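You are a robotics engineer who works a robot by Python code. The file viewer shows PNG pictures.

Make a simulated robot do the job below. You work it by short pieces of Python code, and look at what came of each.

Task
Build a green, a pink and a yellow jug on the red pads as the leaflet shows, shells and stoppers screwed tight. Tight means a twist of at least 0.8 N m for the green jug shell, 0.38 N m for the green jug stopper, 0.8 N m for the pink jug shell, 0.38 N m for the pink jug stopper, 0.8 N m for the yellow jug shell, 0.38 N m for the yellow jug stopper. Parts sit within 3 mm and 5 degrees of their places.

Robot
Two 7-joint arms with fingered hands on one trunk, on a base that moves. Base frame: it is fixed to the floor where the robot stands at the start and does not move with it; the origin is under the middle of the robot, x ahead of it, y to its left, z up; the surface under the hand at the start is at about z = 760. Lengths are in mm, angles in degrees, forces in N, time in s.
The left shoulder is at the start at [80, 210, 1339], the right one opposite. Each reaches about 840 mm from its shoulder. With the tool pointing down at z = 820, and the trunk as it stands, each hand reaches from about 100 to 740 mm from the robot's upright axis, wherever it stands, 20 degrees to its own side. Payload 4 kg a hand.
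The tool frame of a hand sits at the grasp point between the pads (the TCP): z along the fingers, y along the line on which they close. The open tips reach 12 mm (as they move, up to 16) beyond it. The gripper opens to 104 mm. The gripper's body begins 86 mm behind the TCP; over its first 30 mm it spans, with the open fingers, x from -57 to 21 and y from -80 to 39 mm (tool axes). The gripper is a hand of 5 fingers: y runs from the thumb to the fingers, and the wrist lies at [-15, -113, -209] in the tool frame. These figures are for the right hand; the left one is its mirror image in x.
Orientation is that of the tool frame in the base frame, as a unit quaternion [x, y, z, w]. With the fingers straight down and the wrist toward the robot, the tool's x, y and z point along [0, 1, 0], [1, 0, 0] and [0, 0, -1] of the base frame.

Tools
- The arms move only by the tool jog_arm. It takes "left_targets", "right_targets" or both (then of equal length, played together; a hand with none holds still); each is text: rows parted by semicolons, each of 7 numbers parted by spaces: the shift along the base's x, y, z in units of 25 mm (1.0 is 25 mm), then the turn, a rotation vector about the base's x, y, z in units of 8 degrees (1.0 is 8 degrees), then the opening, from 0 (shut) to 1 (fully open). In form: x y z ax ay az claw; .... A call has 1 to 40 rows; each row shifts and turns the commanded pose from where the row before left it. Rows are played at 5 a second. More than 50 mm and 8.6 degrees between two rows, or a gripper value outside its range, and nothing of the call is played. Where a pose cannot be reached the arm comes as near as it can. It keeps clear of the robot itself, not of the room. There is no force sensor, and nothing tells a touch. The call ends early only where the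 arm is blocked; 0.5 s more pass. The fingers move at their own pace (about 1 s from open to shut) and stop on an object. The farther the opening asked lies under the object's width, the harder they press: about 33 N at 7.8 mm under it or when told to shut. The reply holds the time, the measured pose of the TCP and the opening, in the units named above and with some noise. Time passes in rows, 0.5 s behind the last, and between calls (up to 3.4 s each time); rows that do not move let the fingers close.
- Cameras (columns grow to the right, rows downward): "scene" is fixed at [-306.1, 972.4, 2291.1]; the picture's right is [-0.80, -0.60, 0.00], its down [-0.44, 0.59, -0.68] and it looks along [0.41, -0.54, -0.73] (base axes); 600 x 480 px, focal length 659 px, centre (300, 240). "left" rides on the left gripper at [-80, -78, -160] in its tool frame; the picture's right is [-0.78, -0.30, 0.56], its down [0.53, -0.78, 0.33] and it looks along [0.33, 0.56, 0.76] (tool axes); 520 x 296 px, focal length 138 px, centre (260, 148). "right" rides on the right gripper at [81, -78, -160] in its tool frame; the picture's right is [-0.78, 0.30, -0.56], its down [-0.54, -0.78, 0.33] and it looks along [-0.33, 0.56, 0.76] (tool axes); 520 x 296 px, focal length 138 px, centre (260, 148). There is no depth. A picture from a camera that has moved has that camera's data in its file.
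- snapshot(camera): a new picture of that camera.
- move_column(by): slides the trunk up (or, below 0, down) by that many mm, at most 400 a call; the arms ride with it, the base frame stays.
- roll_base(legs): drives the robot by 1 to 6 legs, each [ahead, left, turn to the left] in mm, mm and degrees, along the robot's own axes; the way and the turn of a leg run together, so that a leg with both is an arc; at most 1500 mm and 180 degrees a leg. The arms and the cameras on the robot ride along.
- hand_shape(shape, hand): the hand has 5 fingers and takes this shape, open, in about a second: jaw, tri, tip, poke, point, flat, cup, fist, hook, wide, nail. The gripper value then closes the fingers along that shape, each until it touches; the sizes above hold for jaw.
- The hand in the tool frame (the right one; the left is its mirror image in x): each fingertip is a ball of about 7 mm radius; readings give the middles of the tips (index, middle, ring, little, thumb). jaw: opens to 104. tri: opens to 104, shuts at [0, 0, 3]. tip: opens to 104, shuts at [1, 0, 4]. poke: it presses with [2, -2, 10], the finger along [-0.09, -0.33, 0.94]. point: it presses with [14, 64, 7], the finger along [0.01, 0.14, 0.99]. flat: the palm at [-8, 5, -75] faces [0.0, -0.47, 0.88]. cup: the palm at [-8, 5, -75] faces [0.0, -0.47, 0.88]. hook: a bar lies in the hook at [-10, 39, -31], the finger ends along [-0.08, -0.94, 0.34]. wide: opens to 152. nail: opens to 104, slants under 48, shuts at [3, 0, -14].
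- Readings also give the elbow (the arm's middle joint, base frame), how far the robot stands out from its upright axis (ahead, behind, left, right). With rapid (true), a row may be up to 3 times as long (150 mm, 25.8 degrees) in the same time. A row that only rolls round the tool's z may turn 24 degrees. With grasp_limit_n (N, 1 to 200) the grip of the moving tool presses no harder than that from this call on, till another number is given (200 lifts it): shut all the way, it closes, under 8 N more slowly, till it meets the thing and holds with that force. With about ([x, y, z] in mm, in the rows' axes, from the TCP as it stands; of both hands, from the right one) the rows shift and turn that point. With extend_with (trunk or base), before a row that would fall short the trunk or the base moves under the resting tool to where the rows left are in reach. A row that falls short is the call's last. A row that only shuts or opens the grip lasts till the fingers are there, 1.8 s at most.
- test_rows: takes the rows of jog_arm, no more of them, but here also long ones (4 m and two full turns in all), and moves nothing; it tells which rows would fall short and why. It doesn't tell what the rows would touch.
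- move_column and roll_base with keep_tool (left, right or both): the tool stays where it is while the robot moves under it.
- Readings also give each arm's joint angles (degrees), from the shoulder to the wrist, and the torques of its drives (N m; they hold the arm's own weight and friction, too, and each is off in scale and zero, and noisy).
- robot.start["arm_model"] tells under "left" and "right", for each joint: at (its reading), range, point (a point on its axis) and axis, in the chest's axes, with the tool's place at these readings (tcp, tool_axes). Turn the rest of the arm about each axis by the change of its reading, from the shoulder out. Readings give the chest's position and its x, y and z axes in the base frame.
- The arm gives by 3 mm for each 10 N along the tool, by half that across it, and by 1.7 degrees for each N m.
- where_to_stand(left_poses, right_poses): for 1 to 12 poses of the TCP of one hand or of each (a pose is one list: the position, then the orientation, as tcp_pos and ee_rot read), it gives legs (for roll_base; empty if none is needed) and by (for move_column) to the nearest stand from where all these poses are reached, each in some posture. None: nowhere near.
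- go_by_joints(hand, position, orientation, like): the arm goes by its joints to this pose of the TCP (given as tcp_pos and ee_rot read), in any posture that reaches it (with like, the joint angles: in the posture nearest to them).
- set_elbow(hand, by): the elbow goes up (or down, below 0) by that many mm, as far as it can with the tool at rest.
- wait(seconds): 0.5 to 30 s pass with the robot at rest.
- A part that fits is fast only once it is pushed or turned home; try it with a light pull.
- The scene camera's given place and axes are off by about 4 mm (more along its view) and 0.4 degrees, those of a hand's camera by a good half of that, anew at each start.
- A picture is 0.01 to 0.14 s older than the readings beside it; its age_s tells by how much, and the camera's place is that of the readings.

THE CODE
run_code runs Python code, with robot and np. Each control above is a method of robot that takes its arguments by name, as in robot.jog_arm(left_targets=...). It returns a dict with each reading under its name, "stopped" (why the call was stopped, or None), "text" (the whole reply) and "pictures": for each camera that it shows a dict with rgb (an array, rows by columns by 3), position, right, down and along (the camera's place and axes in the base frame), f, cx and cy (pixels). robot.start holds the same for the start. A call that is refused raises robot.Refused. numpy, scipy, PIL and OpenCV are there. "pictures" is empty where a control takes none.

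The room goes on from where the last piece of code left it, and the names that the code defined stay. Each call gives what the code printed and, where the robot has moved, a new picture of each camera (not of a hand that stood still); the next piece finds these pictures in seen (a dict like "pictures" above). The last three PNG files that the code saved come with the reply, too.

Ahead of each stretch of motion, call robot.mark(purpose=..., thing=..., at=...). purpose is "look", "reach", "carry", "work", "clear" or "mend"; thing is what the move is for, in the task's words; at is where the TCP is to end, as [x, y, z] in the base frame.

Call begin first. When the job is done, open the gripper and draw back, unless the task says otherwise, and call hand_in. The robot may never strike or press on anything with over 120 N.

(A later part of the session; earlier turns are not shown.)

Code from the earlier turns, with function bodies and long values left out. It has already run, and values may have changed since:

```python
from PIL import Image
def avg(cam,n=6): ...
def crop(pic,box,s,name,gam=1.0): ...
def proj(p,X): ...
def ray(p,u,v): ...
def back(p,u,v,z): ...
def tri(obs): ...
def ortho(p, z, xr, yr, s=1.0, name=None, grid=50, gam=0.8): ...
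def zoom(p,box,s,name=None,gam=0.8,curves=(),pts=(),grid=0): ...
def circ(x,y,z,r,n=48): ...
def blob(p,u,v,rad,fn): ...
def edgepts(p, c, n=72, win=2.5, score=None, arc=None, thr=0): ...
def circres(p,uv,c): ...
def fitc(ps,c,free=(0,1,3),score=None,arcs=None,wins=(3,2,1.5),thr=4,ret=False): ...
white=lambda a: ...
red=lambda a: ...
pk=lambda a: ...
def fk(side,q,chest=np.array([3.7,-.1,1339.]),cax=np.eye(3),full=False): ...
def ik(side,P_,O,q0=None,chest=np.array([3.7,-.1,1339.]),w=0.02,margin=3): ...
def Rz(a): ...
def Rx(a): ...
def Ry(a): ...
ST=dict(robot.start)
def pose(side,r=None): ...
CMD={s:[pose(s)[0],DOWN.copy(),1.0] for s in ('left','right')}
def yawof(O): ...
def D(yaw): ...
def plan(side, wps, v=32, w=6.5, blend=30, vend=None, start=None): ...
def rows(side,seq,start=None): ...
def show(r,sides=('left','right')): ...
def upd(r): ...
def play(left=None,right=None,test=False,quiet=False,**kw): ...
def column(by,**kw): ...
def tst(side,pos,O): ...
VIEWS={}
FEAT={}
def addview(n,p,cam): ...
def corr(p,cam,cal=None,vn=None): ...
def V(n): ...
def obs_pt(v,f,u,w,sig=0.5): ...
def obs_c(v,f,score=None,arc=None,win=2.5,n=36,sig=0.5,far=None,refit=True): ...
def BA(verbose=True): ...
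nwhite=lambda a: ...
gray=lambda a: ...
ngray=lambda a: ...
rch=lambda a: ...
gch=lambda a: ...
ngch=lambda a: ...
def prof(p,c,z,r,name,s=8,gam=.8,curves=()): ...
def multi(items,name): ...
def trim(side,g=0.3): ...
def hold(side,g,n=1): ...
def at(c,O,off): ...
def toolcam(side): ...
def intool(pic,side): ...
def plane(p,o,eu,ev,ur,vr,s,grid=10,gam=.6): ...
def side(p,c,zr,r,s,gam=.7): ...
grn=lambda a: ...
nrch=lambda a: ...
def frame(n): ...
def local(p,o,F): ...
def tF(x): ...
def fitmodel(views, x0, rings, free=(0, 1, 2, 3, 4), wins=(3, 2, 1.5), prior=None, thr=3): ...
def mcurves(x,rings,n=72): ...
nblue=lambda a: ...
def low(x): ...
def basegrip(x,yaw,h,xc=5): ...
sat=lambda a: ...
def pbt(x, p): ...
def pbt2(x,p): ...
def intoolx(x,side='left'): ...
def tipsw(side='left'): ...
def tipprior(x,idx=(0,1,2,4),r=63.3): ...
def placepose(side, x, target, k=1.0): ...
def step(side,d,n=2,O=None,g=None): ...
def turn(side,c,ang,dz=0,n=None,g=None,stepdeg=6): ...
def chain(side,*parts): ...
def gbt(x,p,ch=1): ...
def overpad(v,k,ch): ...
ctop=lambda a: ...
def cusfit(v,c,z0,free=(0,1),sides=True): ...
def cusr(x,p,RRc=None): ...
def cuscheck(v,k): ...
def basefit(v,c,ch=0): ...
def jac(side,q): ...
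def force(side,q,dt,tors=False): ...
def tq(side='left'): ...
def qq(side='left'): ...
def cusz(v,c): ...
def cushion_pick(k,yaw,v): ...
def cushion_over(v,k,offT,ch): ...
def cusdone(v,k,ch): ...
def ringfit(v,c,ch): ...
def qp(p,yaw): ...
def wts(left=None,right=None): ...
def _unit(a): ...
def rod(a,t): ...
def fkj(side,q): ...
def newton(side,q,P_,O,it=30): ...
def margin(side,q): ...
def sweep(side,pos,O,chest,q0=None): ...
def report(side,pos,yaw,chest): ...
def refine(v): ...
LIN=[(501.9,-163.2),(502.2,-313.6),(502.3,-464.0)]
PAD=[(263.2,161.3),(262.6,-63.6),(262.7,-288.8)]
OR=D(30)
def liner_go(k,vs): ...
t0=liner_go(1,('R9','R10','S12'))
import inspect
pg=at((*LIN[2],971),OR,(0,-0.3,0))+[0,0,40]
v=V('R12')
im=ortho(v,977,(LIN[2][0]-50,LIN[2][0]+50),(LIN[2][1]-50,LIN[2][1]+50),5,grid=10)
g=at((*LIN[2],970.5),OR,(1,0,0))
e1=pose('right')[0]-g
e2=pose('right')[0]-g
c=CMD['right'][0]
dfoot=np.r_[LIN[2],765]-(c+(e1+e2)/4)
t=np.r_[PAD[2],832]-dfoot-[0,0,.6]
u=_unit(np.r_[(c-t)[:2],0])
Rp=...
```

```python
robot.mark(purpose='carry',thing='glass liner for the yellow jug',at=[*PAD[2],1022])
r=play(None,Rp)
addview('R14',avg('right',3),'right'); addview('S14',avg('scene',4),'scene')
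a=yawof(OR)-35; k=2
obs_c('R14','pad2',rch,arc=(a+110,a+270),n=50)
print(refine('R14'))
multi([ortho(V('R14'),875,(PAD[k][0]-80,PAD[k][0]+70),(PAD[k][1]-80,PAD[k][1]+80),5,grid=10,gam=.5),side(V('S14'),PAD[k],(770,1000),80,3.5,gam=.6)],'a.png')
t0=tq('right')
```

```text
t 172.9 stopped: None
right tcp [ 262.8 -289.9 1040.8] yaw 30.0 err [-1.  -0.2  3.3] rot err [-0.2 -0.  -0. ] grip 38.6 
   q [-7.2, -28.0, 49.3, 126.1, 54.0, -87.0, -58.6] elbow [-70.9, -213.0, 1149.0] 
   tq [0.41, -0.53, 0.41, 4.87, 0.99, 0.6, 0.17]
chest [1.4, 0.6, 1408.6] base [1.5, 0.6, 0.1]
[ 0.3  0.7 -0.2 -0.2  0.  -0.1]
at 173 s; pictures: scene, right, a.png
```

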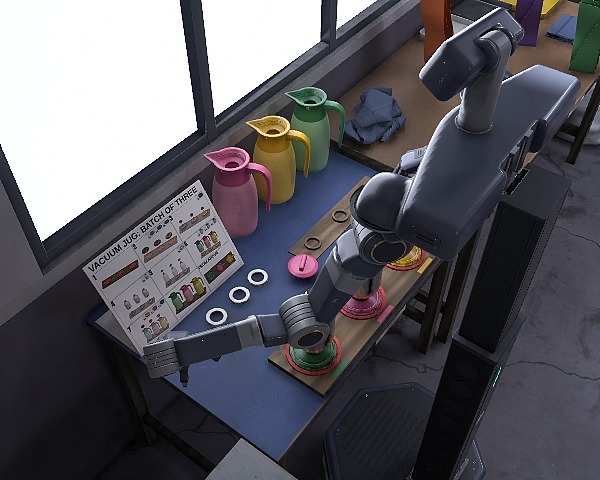

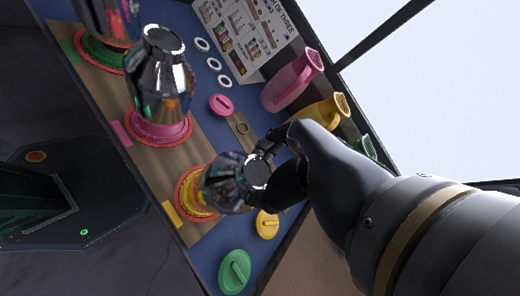

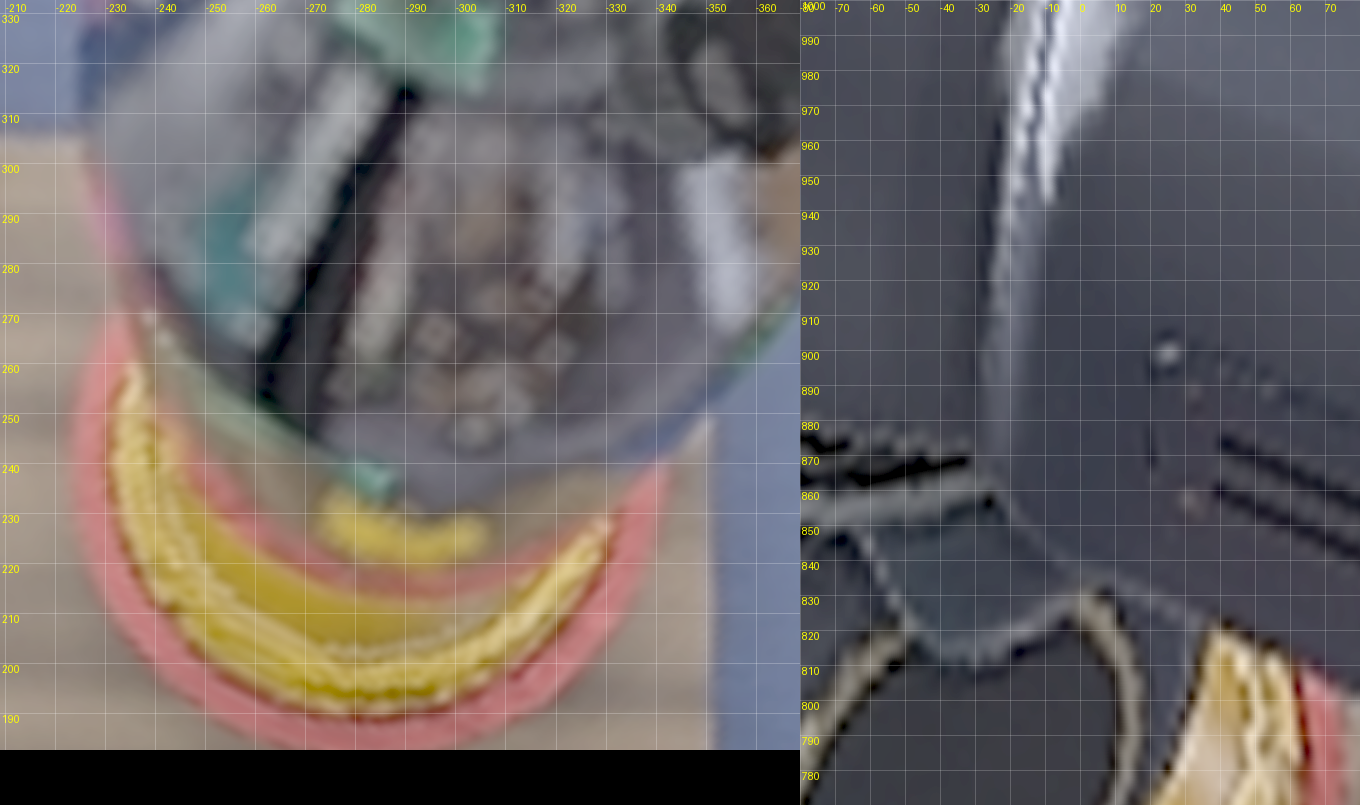

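```python
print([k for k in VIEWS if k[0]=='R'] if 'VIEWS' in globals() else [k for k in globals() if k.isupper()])
ims=[]
for nm,k in (('R8',0),('R10',1),('R14',2)):
    try:
        ims.append(ortho(V(nm),875,(PAD[k][0]-80,PAD[k][0]+10),(PAD[k][1]-70,PAD[k][1]+70),5,grid=10,gam=.7)); print(nm,V(nm)['position']-np.r_[PAD[k],0])
    except Exception as e: print(nm,e)
W=Image.new('RGB',(700,450*len(ims)))
for i,m in enumerate(ims): W.paste(m,(0,450*i))
W.save('a.png')
```

```text
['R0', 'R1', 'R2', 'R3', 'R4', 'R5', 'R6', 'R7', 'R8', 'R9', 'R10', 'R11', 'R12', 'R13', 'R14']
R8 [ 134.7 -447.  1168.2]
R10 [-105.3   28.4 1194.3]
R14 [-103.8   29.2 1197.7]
at 173 s; pictures: a.png
```

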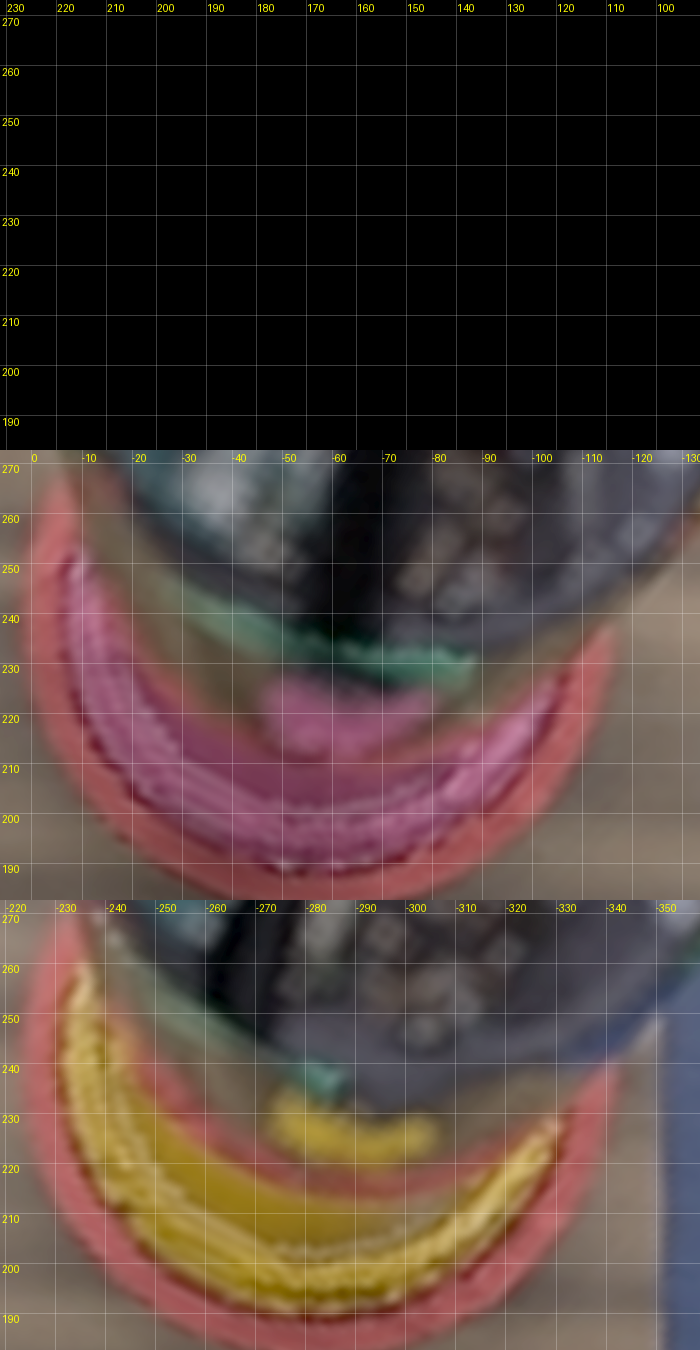

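```python
r=play(None,chain('right',lambda:step('right',(-1.7,1.3,-8),2),lambda:step('right',(0,0,-14),6)))
print(force('right',qq('right'),tq('right')-t0))
```

```text
t 174.7 stopped: None
right tcp [ 263.1 -288.9 1019.8] yaw 30.0 err [ 1.  -0.5  4.3] rot err [-0.1 -0.2 -0. ] grip 38.3 
   q [-6.1, -30.0, 45.5, 123.2, 53.6, -81.8, -60.7] elbow [-84.4, -213.1, 1156.6] 
   tq [0.02, -1.23, -0.33, 3.2, 0.36, 0.4, 0.12]
chest [1.1, 0.8, 1408.8] base [1.5, 0.6, 0.1]
(array([-0.9, -0.5,  6.5]), array([-0.2,  0.1, -0.2,  0.2, -0.1, -0. , -0. ]))
at 175 s; pictures: scene, right
```

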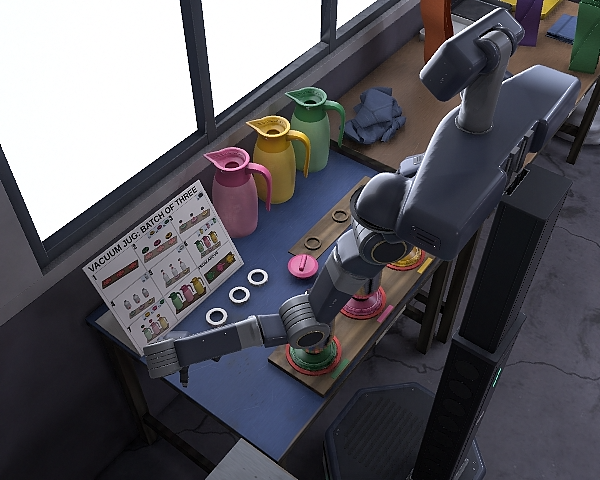

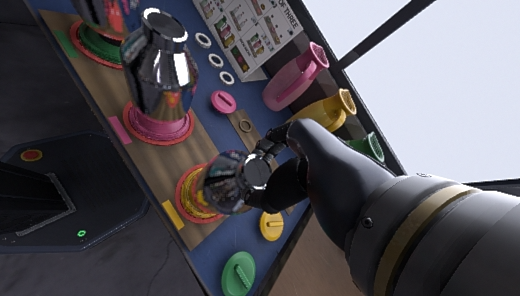

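```python
robot.mark(purpose="work",thing="glass liner for the yellow jug",at=[263,-289,1019])
r=play(None,step('right',(0,0,-5),2)); print(force('right',qq('right'),tq('right')-t0))
robot.mark(purpose="clear",thing="glass liner for the yellow jug",at=[263,-289,1065])
r=play(None,chain('right',lambda:step('right',(0.3,0,8),2),lambda:hold('right',0.72,1)))
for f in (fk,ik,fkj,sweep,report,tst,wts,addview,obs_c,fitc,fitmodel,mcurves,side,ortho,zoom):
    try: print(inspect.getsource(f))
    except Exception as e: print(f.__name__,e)
print({k:v for k,v in ST.items() if k not in('text','pictures')})
```

```text
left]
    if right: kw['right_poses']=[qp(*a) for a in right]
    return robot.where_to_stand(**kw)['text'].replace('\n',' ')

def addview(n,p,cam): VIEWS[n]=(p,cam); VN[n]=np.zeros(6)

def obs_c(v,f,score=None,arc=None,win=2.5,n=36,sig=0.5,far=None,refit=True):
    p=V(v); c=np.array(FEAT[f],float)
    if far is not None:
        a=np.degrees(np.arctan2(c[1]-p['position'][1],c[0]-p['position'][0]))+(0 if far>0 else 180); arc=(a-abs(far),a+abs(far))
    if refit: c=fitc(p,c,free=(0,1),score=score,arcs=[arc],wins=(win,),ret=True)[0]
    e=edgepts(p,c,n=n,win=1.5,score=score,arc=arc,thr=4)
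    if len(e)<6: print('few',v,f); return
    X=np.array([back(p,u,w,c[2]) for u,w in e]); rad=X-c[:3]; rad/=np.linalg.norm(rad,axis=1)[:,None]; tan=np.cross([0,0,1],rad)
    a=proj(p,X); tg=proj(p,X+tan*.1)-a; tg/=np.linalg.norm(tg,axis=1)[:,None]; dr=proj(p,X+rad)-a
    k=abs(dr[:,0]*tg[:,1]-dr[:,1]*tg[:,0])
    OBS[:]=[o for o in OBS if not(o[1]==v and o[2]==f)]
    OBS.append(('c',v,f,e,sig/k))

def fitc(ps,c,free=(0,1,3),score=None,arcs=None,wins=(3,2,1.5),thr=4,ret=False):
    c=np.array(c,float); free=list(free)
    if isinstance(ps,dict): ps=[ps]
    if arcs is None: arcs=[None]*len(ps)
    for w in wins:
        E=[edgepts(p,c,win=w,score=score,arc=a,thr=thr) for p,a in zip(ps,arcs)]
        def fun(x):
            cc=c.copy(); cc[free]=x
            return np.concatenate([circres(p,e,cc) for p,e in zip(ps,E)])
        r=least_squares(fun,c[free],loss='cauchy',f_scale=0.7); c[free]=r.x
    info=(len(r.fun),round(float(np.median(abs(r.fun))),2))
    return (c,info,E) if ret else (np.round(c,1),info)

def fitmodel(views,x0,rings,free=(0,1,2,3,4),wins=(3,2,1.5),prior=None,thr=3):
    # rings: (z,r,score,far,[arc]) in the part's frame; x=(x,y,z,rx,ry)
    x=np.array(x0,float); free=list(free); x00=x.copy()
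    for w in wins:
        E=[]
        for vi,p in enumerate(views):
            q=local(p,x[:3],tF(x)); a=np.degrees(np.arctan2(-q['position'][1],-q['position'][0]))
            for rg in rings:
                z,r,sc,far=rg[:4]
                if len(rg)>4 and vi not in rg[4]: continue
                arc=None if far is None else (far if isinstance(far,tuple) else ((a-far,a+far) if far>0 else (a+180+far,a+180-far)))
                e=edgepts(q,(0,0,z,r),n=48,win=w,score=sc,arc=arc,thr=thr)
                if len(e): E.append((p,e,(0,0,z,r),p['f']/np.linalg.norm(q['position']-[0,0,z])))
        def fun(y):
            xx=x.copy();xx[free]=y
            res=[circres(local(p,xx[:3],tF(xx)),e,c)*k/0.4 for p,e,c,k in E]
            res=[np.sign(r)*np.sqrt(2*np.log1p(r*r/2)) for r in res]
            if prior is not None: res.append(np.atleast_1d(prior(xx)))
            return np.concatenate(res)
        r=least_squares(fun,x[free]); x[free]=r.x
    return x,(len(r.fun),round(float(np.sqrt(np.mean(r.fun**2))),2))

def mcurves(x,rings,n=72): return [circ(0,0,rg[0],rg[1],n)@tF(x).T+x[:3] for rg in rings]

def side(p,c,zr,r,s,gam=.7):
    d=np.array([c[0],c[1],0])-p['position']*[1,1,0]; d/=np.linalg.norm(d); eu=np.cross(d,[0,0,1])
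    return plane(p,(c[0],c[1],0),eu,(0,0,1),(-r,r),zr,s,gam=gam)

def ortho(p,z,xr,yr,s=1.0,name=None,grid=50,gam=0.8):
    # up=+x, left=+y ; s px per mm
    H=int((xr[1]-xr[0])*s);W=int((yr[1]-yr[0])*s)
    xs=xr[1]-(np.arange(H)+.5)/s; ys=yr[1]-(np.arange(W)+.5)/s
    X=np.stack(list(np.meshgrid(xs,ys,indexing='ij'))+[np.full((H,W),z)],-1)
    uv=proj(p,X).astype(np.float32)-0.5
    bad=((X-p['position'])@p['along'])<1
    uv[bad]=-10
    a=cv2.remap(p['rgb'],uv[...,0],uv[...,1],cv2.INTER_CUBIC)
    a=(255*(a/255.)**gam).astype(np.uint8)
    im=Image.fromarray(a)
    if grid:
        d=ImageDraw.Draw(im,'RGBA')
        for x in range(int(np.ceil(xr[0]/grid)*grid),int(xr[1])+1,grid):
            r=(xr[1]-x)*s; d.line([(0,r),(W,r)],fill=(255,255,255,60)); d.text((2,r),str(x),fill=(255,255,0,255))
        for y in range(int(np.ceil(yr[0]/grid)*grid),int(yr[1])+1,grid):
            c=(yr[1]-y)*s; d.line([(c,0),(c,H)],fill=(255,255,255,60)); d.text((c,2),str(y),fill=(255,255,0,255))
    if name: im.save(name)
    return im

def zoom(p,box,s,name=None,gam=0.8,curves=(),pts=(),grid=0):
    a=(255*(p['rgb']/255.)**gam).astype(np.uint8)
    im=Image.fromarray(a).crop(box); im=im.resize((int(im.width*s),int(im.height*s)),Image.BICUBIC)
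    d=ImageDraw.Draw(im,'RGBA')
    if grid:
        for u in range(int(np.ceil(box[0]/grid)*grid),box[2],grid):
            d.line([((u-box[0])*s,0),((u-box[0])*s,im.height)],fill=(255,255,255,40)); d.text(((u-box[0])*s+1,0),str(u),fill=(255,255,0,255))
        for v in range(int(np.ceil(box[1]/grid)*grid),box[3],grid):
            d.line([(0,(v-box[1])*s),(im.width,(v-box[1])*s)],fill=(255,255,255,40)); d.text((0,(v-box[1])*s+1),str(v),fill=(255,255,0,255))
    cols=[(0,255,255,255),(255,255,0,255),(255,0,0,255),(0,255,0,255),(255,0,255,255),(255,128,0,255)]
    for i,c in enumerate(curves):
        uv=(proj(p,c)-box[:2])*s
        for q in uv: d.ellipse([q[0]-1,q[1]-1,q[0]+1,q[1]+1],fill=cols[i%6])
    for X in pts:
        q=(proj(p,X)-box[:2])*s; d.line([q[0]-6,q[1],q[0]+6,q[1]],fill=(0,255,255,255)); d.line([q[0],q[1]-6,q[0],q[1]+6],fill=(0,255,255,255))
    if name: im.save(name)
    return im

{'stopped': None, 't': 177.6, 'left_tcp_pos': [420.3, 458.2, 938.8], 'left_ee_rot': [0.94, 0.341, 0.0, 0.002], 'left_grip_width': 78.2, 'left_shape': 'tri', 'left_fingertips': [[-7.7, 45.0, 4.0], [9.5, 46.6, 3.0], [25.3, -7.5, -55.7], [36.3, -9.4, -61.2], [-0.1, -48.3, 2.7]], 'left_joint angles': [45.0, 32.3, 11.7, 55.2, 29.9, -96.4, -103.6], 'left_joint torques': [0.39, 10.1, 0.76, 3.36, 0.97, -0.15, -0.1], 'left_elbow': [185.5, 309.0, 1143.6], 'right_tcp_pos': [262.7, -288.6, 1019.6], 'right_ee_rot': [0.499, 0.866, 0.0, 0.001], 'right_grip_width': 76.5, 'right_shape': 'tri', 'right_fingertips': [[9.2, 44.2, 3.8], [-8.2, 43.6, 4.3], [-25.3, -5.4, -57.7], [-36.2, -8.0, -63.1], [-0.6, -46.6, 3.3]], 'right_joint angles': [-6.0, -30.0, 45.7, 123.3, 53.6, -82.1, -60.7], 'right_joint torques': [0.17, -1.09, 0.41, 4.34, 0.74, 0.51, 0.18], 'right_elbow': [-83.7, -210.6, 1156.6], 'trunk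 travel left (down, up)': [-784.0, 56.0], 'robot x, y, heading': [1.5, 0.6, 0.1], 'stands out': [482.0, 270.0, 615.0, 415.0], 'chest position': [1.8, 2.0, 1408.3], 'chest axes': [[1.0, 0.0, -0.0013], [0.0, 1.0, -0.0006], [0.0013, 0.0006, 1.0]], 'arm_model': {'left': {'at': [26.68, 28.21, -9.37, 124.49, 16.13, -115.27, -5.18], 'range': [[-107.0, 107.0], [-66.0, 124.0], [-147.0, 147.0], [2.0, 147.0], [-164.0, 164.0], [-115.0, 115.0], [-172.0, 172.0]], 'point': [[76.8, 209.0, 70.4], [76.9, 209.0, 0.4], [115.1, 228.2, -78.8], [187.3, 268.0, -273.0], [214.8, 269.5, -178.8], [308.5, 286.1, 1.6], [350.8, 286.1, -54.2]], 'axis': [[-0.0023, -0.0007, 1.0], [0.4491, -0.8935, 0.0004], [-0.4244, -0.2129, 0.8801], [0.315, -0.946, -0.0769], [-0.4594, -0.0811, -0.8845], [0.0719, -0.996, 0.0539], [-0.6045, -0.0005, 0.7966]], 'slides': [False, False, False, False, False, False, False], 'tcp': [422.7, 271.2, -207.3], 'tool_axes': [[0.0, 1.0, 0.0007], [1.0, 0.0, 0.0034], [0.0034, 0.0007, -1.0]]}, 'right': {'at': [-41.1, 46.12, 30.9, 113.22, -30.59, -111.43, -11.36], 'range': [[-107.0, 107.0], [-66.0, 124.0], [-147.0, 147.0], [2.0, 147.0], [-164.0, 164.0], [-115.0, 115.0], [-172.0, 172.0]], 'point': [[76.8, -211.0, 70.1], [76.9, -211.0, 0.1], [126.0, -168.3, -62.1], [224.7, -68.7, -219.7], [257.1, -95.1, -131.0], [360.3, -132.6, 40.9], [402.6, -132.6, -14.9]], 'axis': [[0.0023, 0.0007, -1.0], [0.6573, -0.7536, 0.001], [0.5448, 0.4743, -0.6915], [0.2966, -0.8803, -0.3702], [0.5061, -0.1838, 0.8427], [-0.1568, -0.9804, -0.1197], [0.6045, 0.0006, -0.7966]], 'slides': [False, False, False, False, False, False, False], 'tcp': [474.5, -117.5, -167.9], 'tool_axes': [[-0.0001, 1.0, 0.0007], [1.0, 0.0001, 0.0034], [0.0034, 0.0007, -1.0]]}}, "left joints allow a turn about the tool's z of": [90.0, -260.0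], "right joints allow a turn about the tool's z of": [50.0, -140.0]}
at 178 s; pictures: scene, right
```

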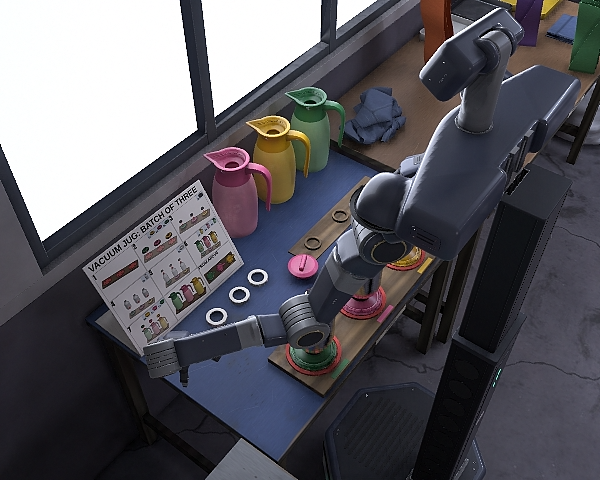

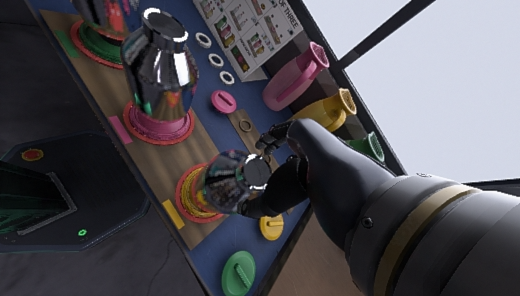

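```python
for pos,yaw in (((420,-600,1080),40),((350,-620,1080),20),((480,-560,1080),50),((450,-600,1100),0)):
    print(pos,yaw); report('right',pos,yaw,1408)
for pos,yaw in (((263,-289,1035),-50),((263,-289,1035),-70),((263,-64,1035),-50),((263,161,1035),-30),((553,228,772),-30),((552,47,772),-40)):
    print(pos,yaw); report('left',pos,yaw,1408)
```

```text
(420, -600, 1080) 40
(350, -620, 1080) 20
(480, -560, 1080) 50
(450, -600, 1100) 0
(263, -289, 1035) -50
(263, -289, 1035) -70
(263, -64, 1035) -50
(263, 161, 1035) -30
(553, 228, 772) -30
(552, 47, 772) -40
at 178 s; pictures: none, as the robot has not moved
```

```python
CH=[1.5,.6,1408]
for pos,yaw in (((420,-600,1080),40),((350,-620,1080),20),((480,-560,1080),50),((450,-600,1100),0)):
    print(pos,yaw,report('right',pos,yaw,CH))
for pos,yaw in (((263,-289,1035),-50),((263,-289,1035),-70),((263,-64,1035),-50),((263,161,1035),-30),((553,228,772),-30),((552,47,772),-40)):
    print(pos,yaw,report('left',pos,yaw,CH))
print({k:np.round(V(k)['position']) for k in VIEWS if k[0]=='L'})
s=avg('scene',12)
zoom(s,(80,175,290,385),5,'a.png')
```

```text
(420, -600, 1080) 40 best m 29(J6) elbow [ 121. -481. 1285.] | lowest m 13 elbow [ 202. -424. 1237.] q [  60.   59.    2.   37.   35. -102.  -95.]
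(350, -620, 1080) 20 best m 11(J3) elbow [  66. -445. 1220.] | lowest m  5 elbow [  76. -439. 1213.] q [-92. -52. 142.  57.  66. -91. -72.]
(480, -560, 1080) 50 best m 25(J4) elbow [ 185. -467. 1294.] | lowest m 16 elbow [ 239. -417. 1260.] q [  52.   64.    2.   27.   35.  -99. -100.]
(450, -600, 1100) 0 best m 37(J2) elbow [ 355. -328. 1397.] | lowest m 27 elbow [ 189. -383. 1188.] q [ 57.  47.   0.  63.  30. -88. -53.]
(263, -289, 1035) -50 best m 51(J6) elbow [ 322.   79. 1290.] | lowest m 33 elbow [ 116.   77. 1141.] q [-74.  31.   2.  75. -15. -72.  23.]
(263, -289, 1035) -70 best m 59(J6) elbow [ 318.  112. 1255.] | lowest m 38 elbow [ 129.   83. 1140.] q [-69.  31.   1.  76.   1. -69.  -3.]
(263, -64, 1035) -50 best m 28(J4) elbow [  39.  249. 1113.] | lowest m 28 elbow [  48.  255. 1113.] q [-56.  -7.   1. 119.  -3. -75.   5.]
(263, 161, 1035) -30 best m 11(J4) elbow [ -72.   63. 1193.] | lowest m 11 elbow [-113.  158. 1182.] q [ 15. -38.  -1. 136.  25. -72. -47.]
(553, 228, 772) -30 best m 20(J4) elbow [ 218.  297. 1157.] | lowest m 20 elbow [ 215.  238. 1142.] q [ 12.  31.   3.  22.  45. -35. -78.]
(552, 47, 772) -40 best m 15(J4) elbow [ 260.  226. 1170.] | lowest m 15 elbow [ 231.  179. 1151.] q [-11.  35.   0.  17.  44. -25. -65.]
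{'L0': array([ 351.,  190., 1291.]), 'L1': array([ 423.,  375., 1022.]), 'L2': array([424., 375., 942.]), 'L3': array([151., -40., 994.]), 'L4': array([241., 255., 982.]), 'L5': array([257., 246., 919.]), 'L6': array([293., 225., 986.]), 'L7': array([148., -61., 984.]), 'L8': array([144., -47., 961.]), 'L9': array([154., -15., 957.]), 'L8c': array([154., -14., 958.]), 'L10': array([269., 390., 971.]), 'L11': array([268., 389., 937.]), 'L12': array([146., 186., 973.]), 'L13': array([146., 189., 959.]), 'L14': array([118., 376., 938.]), 'L15': array([ 151., -254.,  972.]), 'L16': array([ 147., -252.,  959.]), 'L17': array([ 172., -204., 1035.]), 'L18': array([339.,  43., 974.]), 'L19': array([339.,  42., 935.]), 'L20': array([ 153., -257.,  999.]), 'L21': array([ 152., -257.,  982.]), 'L22': array([ 153., -257.,  980.]), 'L23': array([ 151., -255.,  974.]), 'L24': array([ 152., -256.,  974.]), 'L25': array([ 153., -256.,  980.]), 'L26': array([296., 125., 965.]), 'L27': array([296., 127., 937.]), 'L28': array([150., -62., 996.]), 'L29': array([149., -53., 974.]), 'L30': array([148., -54., 983.]), 'L31': array([331., 221., 968.]), 'L32': array([329., 219., 938.]), 'L33': array([151., 158., 997.]), 'L34': array([149., 159., 975.]), 'L35': array([149., 160., 983.]), 'L36': array([150., 160., 993.]), 'L37': array([150., 158., 974.]), 'L38': array([150., 160., 987.]), 'L39': array([149., 160., 976.]), 'L40': array([ 312.,  298., 1062.]), 'L41': array([ 313.,  298., 1202.]), 'L42': array([ 307.,  466., 1102.]), 'L43': array([ 307.,  466., 1102.]), 'L44': array([ 306.,  466., 1102.]), 'L45': array([ 307.,  466., 1102.])}
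at 178 s; pictures: a.png
```

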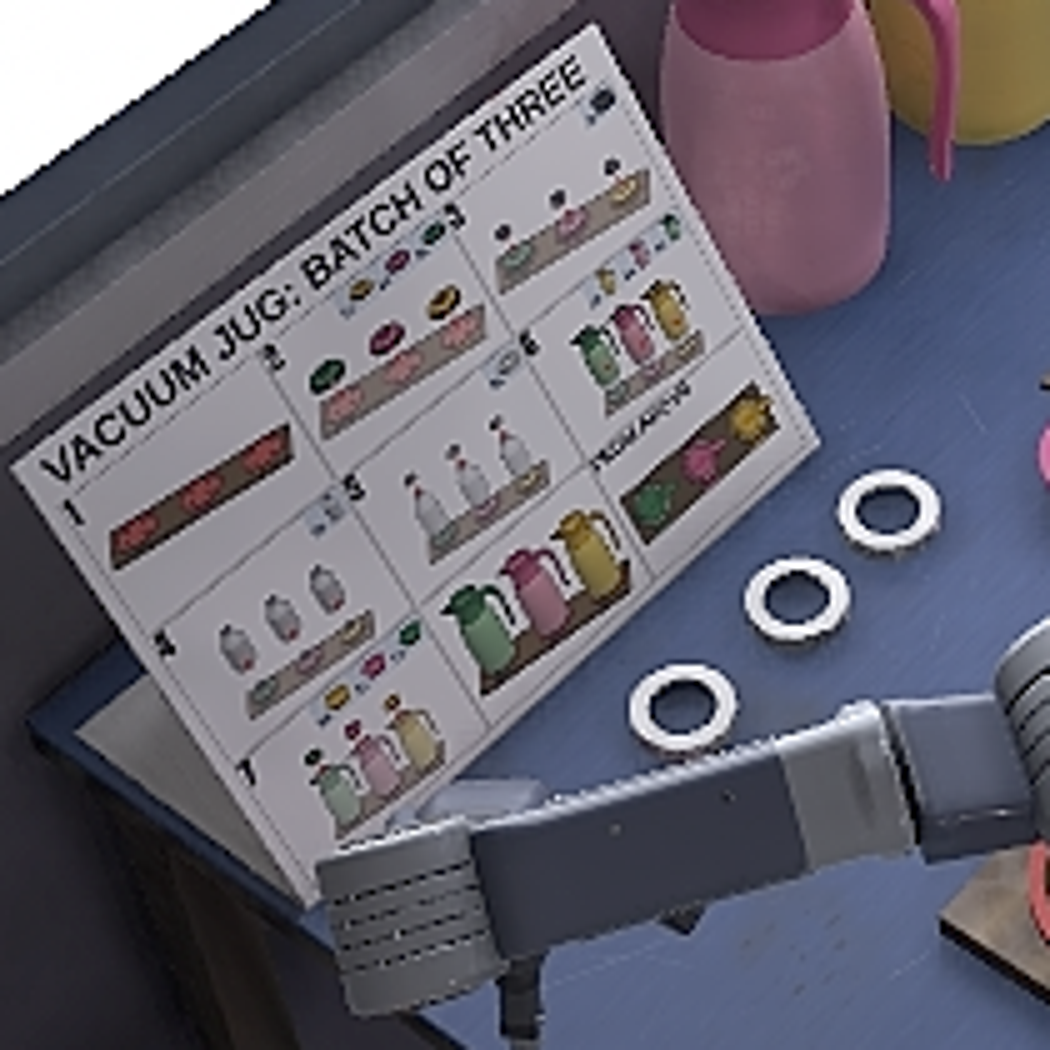

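```python
SEAL=[np.array(FEAT['sealo%d'%i][:2]) for i in range(3)]; print(SEAL,[FEAT['sealo%d'%i] for i in range(3)])
OL=D(-40)
c=CMD['right'][0]
Rp=plan('right',[(c+[0,0,50],None,None,16),((300,-400,1100),None,None,34),((440,-590,1100),D(35),None,34)])
pg=at((*SEAL[0],772),OL,(0,-1,0))+[0,0,35]
Lp=plan('left',[(pg+[-15,15,45],OL,0.76,30),(pg,None,None,16)])
r=play(Lp,Rp,test=True)
if 'every row' in r['text']:
    robot.mark(purpose="reach",thing="seal for the green jug",at=[553,228,772])
    r=play(Lp,Rp)
    addview('L46',avg('left',4),'left'); addview('R15',avg('right',4),'right'); addview('S15',avg('scene',6),'scene')
    v=V('L46')
    multi([ortho(v,772.3,(SEAL[0][0]-50,SEAL[0][0]+50),(SEAL[0][1]-50,SEAL[0][1]+50),6,grid=10),side(v,SEAL[1],(745,795),45,8)],'a.png')
```

```text
[array([552.8, 228.2]), array([552.1, 130.2]), array([552.2,  46.4])] [array([552.8, 228.2, 772.2,  30.1]), array([552.1, 130.2, 772.3,  30.1]), array([552.2,  46.4, 772.2,  30.1])]
16 rows; every row is in reach
left fingertips at the last pose, as now bent (base frame): [[583.0, 191.0, 803.0], [594.0, 204.0, 804.0], [564.0, 250.0, 863.0], [570.0, 261.0, 868.0], [516.0, 257.0, 804.0]]
right fingertips at the last pose, as now bent (base frame): [[471.0, -557.0, 1098.0], [480.0, -571.0, 1098.0], [449.0, -613.0, 1159.0], [454.0, -623.0, 1165.0], [402.0, -616.0, 1099.0]]
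t 181.9 stopped: None
left tcp [552.7 225.2 806. ] yaw -40.2 err [-0.9 -2.3 -1. ] rot err [ 0.2  0.1 -0.2] grip 78.2 
   q [11.6, 29.9, 7.3, 32.5, 38.0, -48.2, -81.3] elbow [207.7, 231.2, 1137.8] 
   tq [0.78, 9.85, 1.01, 3.78, 0.79, 0.22, -0.12]
right tcp [ 438.3 -588.7 1101.5] yaw 35.1 err [-1.7  1.3  1.5] rot err [0.  0.  0.1] grip 76.5 
   q [-102.3, -65.5, 125.4, 45.2, 84.3, -86.0, -77.2] elbow [118.7, -476.1, 1273.1] 
   tq [0.45, -13.18, 2.31, 3.2, 0.79, 0.25, 0.18]
chest [2.7, -1.1, 1407.9] base [1.5, 0.6, 0.1]
at 182 s; pictures: scene, right, left, a.png
```

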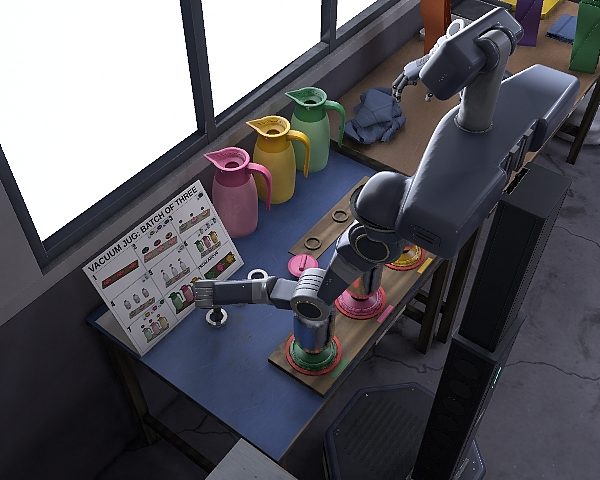

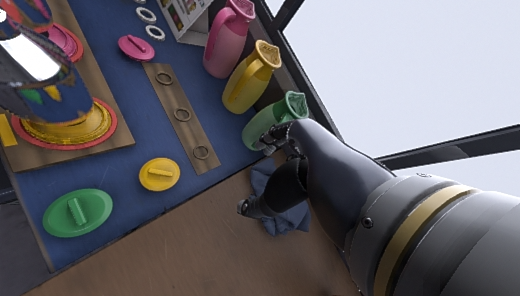

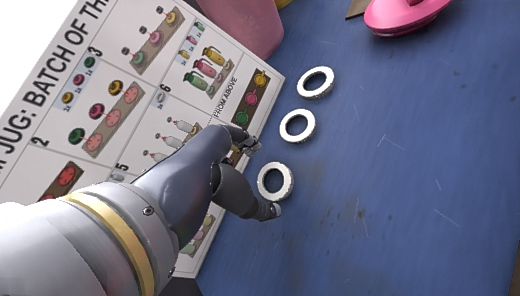

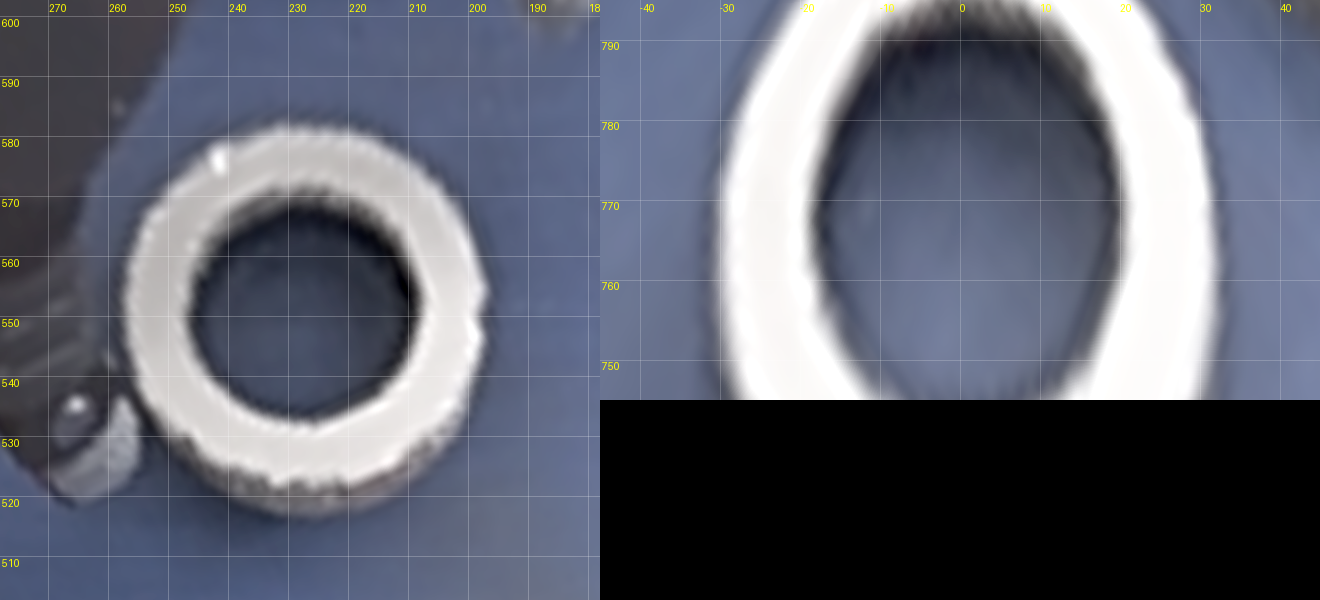

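```python
for i in range(3): obs_c('L46','sealo%d'%i,white,far=90,n=40)
print(refine('L46'))
def armclear(side,q,chest=None,tops=None):
    chest=np.array(ST['chest position']) if chest is None else np.array(chest)
    P_,O,J,ps=fkj(side,np.array(q,float)); ps=ps+chest
    ax=J[3:,4]/200; el=ps[3]; w=ps[5]
    a0=ps[4]+ax*((el-ps[4])@ax)
    pts=np.array([a0+(w-a0)*t for t in np.linspace(0,1,30)])
    out=[]
    for (x,y,z,r) in (tops or [(*p,1032,30) for p in PAD]):
        d=lambda X:np.hypot(np.maximum(np.hypot(X[...,0]-x,X[...,1]-y)-r,0),np.maximum(X[...,2]-z,0))
        out.append((round(float(d(pts).min())),round(float(d(el)))))
    return out
print(armclear('left',qq('left')))
for pos,yaw in (((553,228,772),-40),((552,130,772),-40),((552,130,772),-60),((552,47,772),-40),((552,47,772),-60),((552,47,772),-20)):
    o=[a for a in sweep('left',pos,D(yaw),np.array(CH)) if a[2][0]>0]
    print(pos,yaw)
    for a in o[::3]: print('   ',np.round(a[1]),round(a[2][0]),np.round(a[3]),armclear('left',a[1])[:2])
```

```text
[-0.8  0.2 -0.1 -0.  -0.1  0.1]
[(110, 122), (299, 291), (512, 505)]
(553, 228, 772) -40
    [  23.   46. -113.   12.  163.  -29.  -98.] 1 [ 275.  312. 1206.] [(159, 211), (353, 385)]
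    [ 23.  44. -98.  12. 145. -30. -95.] 10 [ 265.  312. 1196.] [(155, 202), (351, 381)]
    [ 23.  43. -82.  12. 127. -31. -93.] 10 [ 256.  307. 1186.] [(150, 192), (348, 373)]
    [ 23.  41. -66.  12. 110. -33. -91.] 10 [ 248.  300. 1177.] [(145, 180), (343, 362)]
    [ 21.  39. -49.  12.  93. -34. -91.] 10 [ 242.  289. 1169.] [(139, 168), (336, 349)]
    [ 19.  38. -31.  12.  77. -36. -91.] 10 [ 239.  276. 1163.] [(133, 156), (329, 335)]
    [ 16.  38. -13.  12.  62. -38. -92.] 10 [ 239.  262. 1160.] [(129, 146), (322, 321)]
    [ 14.  38.   6.  12.  47. -39. -93.] 10 [ 242.  247. 1159.] [(125, 139), (315, 307)]
    [ 12.  38.  18.  12.  37. -40. -95.] 10 [ 246.  238. 1160.] [(123, 136), (311, 299)]
    [  9.  39.  37.  12.  23. -41. -97.] 10 [ 254.  226. 1165.] [(123, 137), (306, 290)]
    [   7.   40.   55.   12.    8.  -41. -100.] 10 [ 264.  217. 1172.] [(124, 141), (304, 285)]
    [   6.   42.   73.   12.   -8.  -41. -103.] 10 [ 275.  211. 1181.] [(128, 150), (304, 285)]
    [   6.   44.   91.   12.  -23.  -41. -105.] 10 [ 287.  210. 1192.] [(133, 161), (307, 291)]
    [   6.   45.  109.   12.  -39.  -40. -108.] 10 [ 298.  214. 1203.] [(139, 174), (312, 301)]
    [   7.   47.  126.   12.  -56.  -38. -110.] 10 [ 307.  223. 1213.] [(145, 187), (319, 316)]
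    [   9.   48.  143.   12.  -72.  -37. -111.] 4 [ 313.  235. 1222.] [(151, 199), (327, 331)]
(552, 130, 772) -40
    [  15.   46. -114.   21.  158.  -16.  -85.] 6 [ 289.  284. 1207.] [(126, 199), (299, 362)]
    [  16.   44. -102.   21.  138.  -18.  -78.] 19 [ 277.  286. 1196.] [(121, 189), (298, 358)]
    [ 16.  41. -88.  21. 120. -20. -73.] 19 [ 263.  284. 1183.] [(115, 177), (295, 351)]
    [ 16.  39. -73.  21. 102. -22. -70.] 19 [ 250.  277. 1171.] [(107, 163), (290, 339)]
    [ 13.  36. -56.  21.  86. -25. -70.] 19 [ 238.  265. 1160.] [(98, 148), (284, 324)]
    [ 10.  34. -37.  21.  72. -28. -71.] 19 [ 229.  249. 1151.] [(90, 134), (276, 306)]
    [  5.  33. -18.  21.  58. -31. -73.] 19 [ 224.  230. 1146.] [(83, 123), (267, 288)]
    [  0.  32.   1.  21.  46. -33. -77.] 19 [ 222.  210. 1144.] [(78, 117), (258, 269)]
    [ -3.  32.  14.  21.  38. -34. -79.] 19 [ 223.  197. 1145.] [(77, 115), (252, 258)]
    [ -8.  34.  34.  21.  26. -35. -83.] 19 [ 228.  177. 1150.] [(77, 118), (244, 242)]
    [-12.  36.  54.  21.  14. -37. -88.] 19 [ 238.  160. 1158.] [(80, 126), (238, 231)]
    [-14.  39.  73.  21.   1. -37. -94.] 19 [ 251.  147. 1171.] [(87, 138), (235, 226)]
    [-15.  42.  91.  21. -13. -37. -99.] 19 [ 268.  139. 1186.] [(96, 154), (237, 230)]
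    [ -14.   45.  109.   21.  -27.  -35. -105.] 19 [ 286.  139. 1203.] [(106, 170), (243, 242)]
    [ -12.   48.  127.   21.  -42.  -33. -110.] 19 [ 303.  147. 1219.] [(115, 187), (253, 261)]
    [  -8.   51.  144.   21.  -58.  -31. -114.] 3 [ 317.  163. 1232.] [(124, 202), (264, 284)]
(552, 130, 772) -60
(552, 47, 772) -40
    [  -0.   46. -114.   17.  158.  -12.  -73.] 6 [ 301.  228. 1207.] [(110, 181), (238, 315)]
    [   1.   45. -103.   17.  138.  -13.  -66.] 15 [ 292.  232. 1198.] [(105, 172), (237, 313)]
    [  1.  43. -89.  17. 119. -14. -60.] 15 [ 281.  233. 1188.] [(99, 161), (236, 308)]
    [  1.  40. -74.  17. 101. -16. -57.] 15 [ 269.  231. 1177.] [(93, 149), (233, 300)]
    [ -1.  38. -57.  17.  85. -18. -57.] 15 [ 256.  223. 1166.] [(87, 138), (229, 288)]
    [ -4.  36. -38.  17.  70. -21. -58.] 15 [ 245.  212. 1158.] [(81, 128), (224, 275)]
    [ -7.  35. -19.  17.  57. -23. -61.] 15 [ 237.  196. 1153.] [(77, 122), (218, 259)]
    [-11.  35.   0.  17.  44. -25. -65.] 15 [ 231.  179. 1151.] [(75, 119), (211, 244)]
    [-14.  35.  13.  17.  36. -26. -68.] 15 [ 230.  167. 1152.] [(75, 120), (207, 235)]
    [-18.  36.  33.  17.  23. -27. -73.] 15 [ 231.  150. 1156.] [(77, 124), (201, 222)]
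    [-21.  38.  52.  17.  11. -28. -78.] 15 [ 236.  133. 1164.] [(82, 132), (197, 212)]
    [-23.  40.  72.  17.  -2. -28. -83.] 15 [ 245.  119. 1175.] [(89, 144), (195, 209)]
    [-23.  43.  91.  17. -15. -27. -89.] 15 [ 258.  110. 1188.] [(96, 158), (196, 211)]
    [-23.  45. 109.  17. -29. -26. -95.] 15 [ 273.  108. 1203.] [(104, 173), (200, 221)]
    [ -21.   48.  127.   17.  -44.  -25. -100.] 15 [ 289.  112. 1217.] [(111, 187), (206, 236)]
    [ -18.   50.  145.   17.  -59.  -23. -104.] 2 [ 303.  124. 1228.] [(117, 198), (213, 253)]
(552, 47, 772) -60
(552, 47, 772) -20
    [  -5.   52. -144.   25.   16.   -8.  118.] 3 [ 325.  198. 1236.] [(114, 208), (210, 313)]
    [  -3.   50. -133.   25.   23.   -9.   98.] 14 [ 317.  213. 1226.] [(109, 199), (211, 317)]
    [  -0.   47. -119.   25.   26.  -10.   79.] 23 [ 305.  227. 1212.] [(102, 186), (212, 318)]
    [   2.   44. -104.   25.   27.  -12.   61.] 23 [ 289.  236. 1195.] [(94, 170), (211, 315)]
    [  2.  40. -87.  25.  25. -13.  45.] 23 [ 269.  238. 1178.] [(83, 152), (209, 306)]
    [  1.  36. -68.  25.  22. -15.  30.] 23 [ 249.  231. 1162.] [(73, 136), (205, 294)]
    [ -2.  33. -49.  25.  18. -16.  18.] 23 [ 232.  219. 1150.] [(64, 122), (199, 278)]
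    [ -7.  31. -29.  25.  14. -17.   6.] 23 [ 218.  202. 1142.] [(58, 114), (193, 261)]
    [-14.  30.  -9.  25.   9. -18.  -5.] 23 [ 208.  182. 1138.] [(56, 110), (186, 244)]
    [-18.  30.   4.  25.   6. -18. -12.] 23 [ 203.  168. 1138.] [(56, 110), (181, 233)]
    [-24.  30.  24.  25.   1. -18. -22.] 23 [ 200.  147. 1141.] [(59, 114), (173, 217)]
    [-30.  32.  44.  25.  -4. -18. -33.] 23 [ 201.  125. 1147.] [(65, 123), (166, 202)]
    [-33.  35.  64.  25.  -9. -18. -45.] 23 [ 208.  103. 1159.] [(74, 136), (160, 192)]
    [-35.  39.  83.  25. -14. -17. -57.] 23 [ 220.   86. 1174.] [(84, 153), (158, 188)]
    [-35.  43. 101.  25. -19. -16. -71.] 23 [ 238.   74. 1192.] [(95, 172), (160, 193)]
    [-33.  47. 119.  25. -24. -14. -86.] 23 [ 259.   72. 1211.] [(105, 189), (166, 207)]
    [ -30.   50.  135.   25.  -27.  -12. -103.] 12 [ 281.   79. 1228.] [(113, 204), (174, 226)]
at 182 s; pictures: none, as the robot has not moved
```

```python
OL=D(-34)
g=at((*SEAL[0],772.8),OL,(0,-1,0))+[0.5,1.0,0]
r=play(plan('left',[(g,OL,0.76,12)])); print(tipsw('left'))
```

```text
t 183.3 stopped: None
left tcp [553.7 228.1 771.5] yaw -34.1 err [-0.4 -0.5 -1.3] rot err [ 0.1  0.1 -0.1] grip 78.2 
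   q [11.2, 32.7, 9.8, 20.8, 41.9, -37.6, -85.0] elbow [222.5, 234.6, 1146.1] 
   tq [0.92, 10.06, 1.11, 3.27, 0.72, 0.31, -0.15]
chest [2.5, -1.1, 1408.0] base [1.5, 0.6, 0.1]
[[586.7 196.5 767.4]
 [597.6 209.9 768.4]
 [561.7 253.2 827.2]
 [566.3 263.3 832.8]
 [513.6 255.1 768.9]]
at 183 s; pictures: scene, left
```

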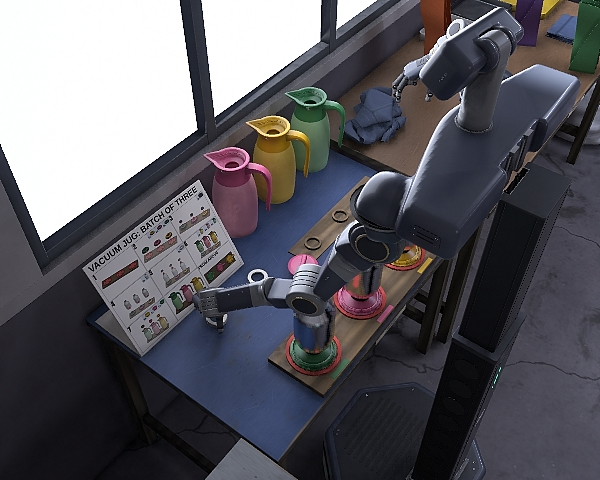

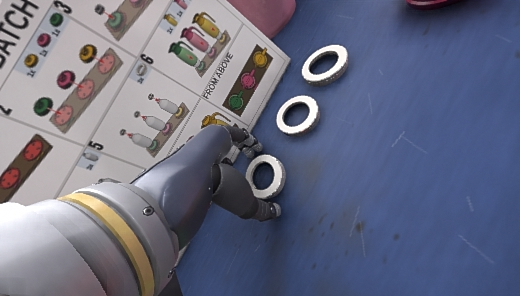

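```python
r=play(hold('left',0.35),grasp_limit_n=10); print(tipsw('left'), ST['left_fingertips'])
addview('L47',avg('left',4),'left')
for i in (1,2): obs_c('L47','sealo%d'%i,white,far=90,n=40)
print(refine('L47'))
v=V('L47')
print(fitc(v,(*SEAL[0],772.3,30.1),free=(0,1),score=white,arcs=[(-130,60)]), fitc(v,(*SEAL[0],772.3,19),free=(0,1,3),score=nwhite))
ortho(v,772.3,(SEAL[0][0]-50,SEAL[0][0]+50),(SEAL[0][1]-50,SEAL[0][1]+50),6,'a.png',grid=10)
```

```text
t 184.6 stopped: None
left tcp [554.1 228.3 771.9] yaw -34.1 err [-0.  -0.3 -0.9] rot err [ 0.   0.  -0.1] grip 52.5 
   q [11.2, 32.7, 9.9, 20.9, 42.0, -37.7, -85.1] elbow [222.5, 234.6, 1146.1] 
   tq [0.28, 9.03, 0.97, 3.43, 0.45, 0.2, -0.1]
chest [2.6, -1.2, 1408.0] base [1.5, 0.6, 0.1]
[[575.3 203.2 767.7]
 [586.4 217.1 767.8]
 [562.5 253.6 832.7]
 [567.2 261.7 839.2]
 [524.7 249.1 768.4]] [[-8.9, 31.6, 4.2], [8.8, 33.0, 4.1], [25.7, -7.2, -60.8], [35.0, -7.8, -67.3], [0.8, -36.0, 3.5]]
[ 0.1  0.9  0.5 -0.1 -0.   0.1]
(array([553. , 228.6, 772.3,  30.1]), (64, 0.22)) (array([553.8, 228.6, 772.3,  19.7]), (70, 0.28))
at 185 s; pictures: scene, left, a.png
```

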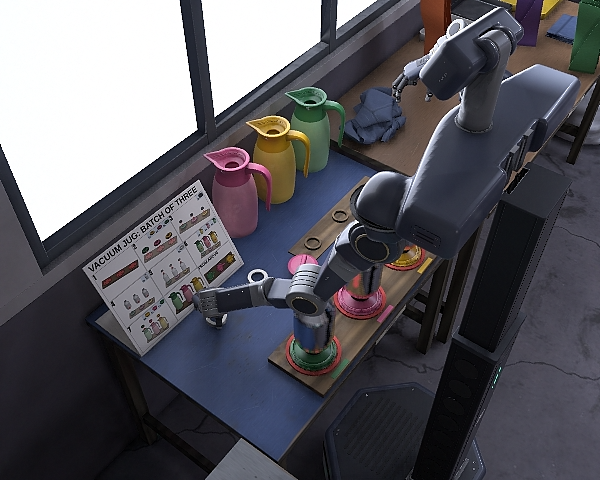

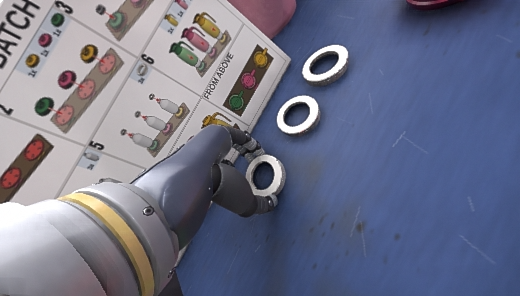

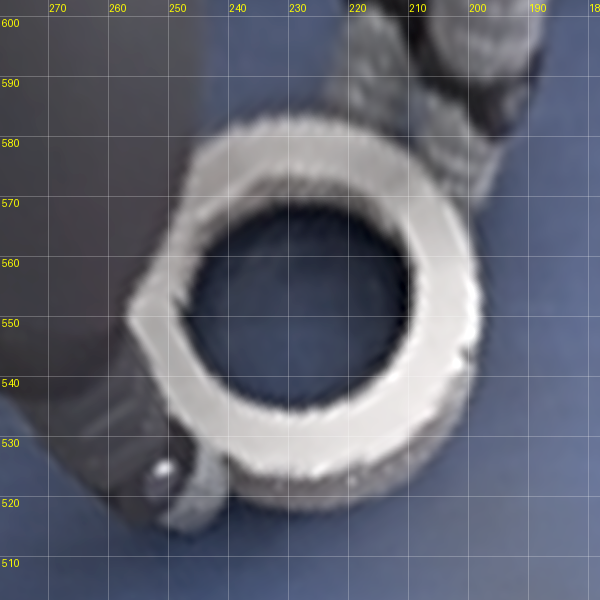

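```python
c=CMD['left'][0]
t=np.r_[PAD[0],1062]+[0.9,-0.3,0]
Lp=plan('left',[(c+[0,0,25],None,None,10),(c+[-35,-8,170],None,None,34),((390,190,1072),D(-40),None,34),(t+[25,6,8],None,None,30),(t,None,None,14)])
r=play(Lp,test=True)
if 'every row' in r['text']:
    robot.mark(purpose="carry",thing="seal for the green jug",at=[263,161,1032])
    r=play(Lp)
    addview('L48',avg('left',4),'left'); addview('S16',avg('scene',6),'scene')
    v=V('L48')
    multi([ortho(v,1027,(PAD[0][0]-50,PAD[0][0]+60),(PAD[0][1]-50,PAD[0][1]+50),6,grid=10),ortho(v,pose('left')[0][2]+.4,(PAD[0][0]-50,PAD[0][0]+60),(PAD[0][1]-50,PAD[0][1]+50),6,grid=10)],'a.png')
```

```text
20 rows; every row is in reach
left fingertips at the last pose, as now bent (base frame): [[282.0, 132.0, 1058.0], [295.0, 146.0, 1058.0], [274.0, 184.0, 1123.0], [280.0, 192.0, 1129.0], [236.0, 183.0, 1059.0]]
t 189.0 stopped: None
left tcp [ 264.3  161.3 1062.7] yaw -39.7 err [0.2 0.3 0.7] rot err [0.  0.  0.3] grip 52.0 
   q [10.1, -30.1, 5.7, 138.4, 32.2, -85.1, -50.2] elbow [-87.5, 182.7, 1156.5] 
   tq [0.6, -0.39, 0.27, 3.72, 0.77, 0.77, -0.06]
chest [0.5, -1.8, 1408.3] base [1.5, 0.6, 0.1]
at 189 s; pictures: scene, left, a.png
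```

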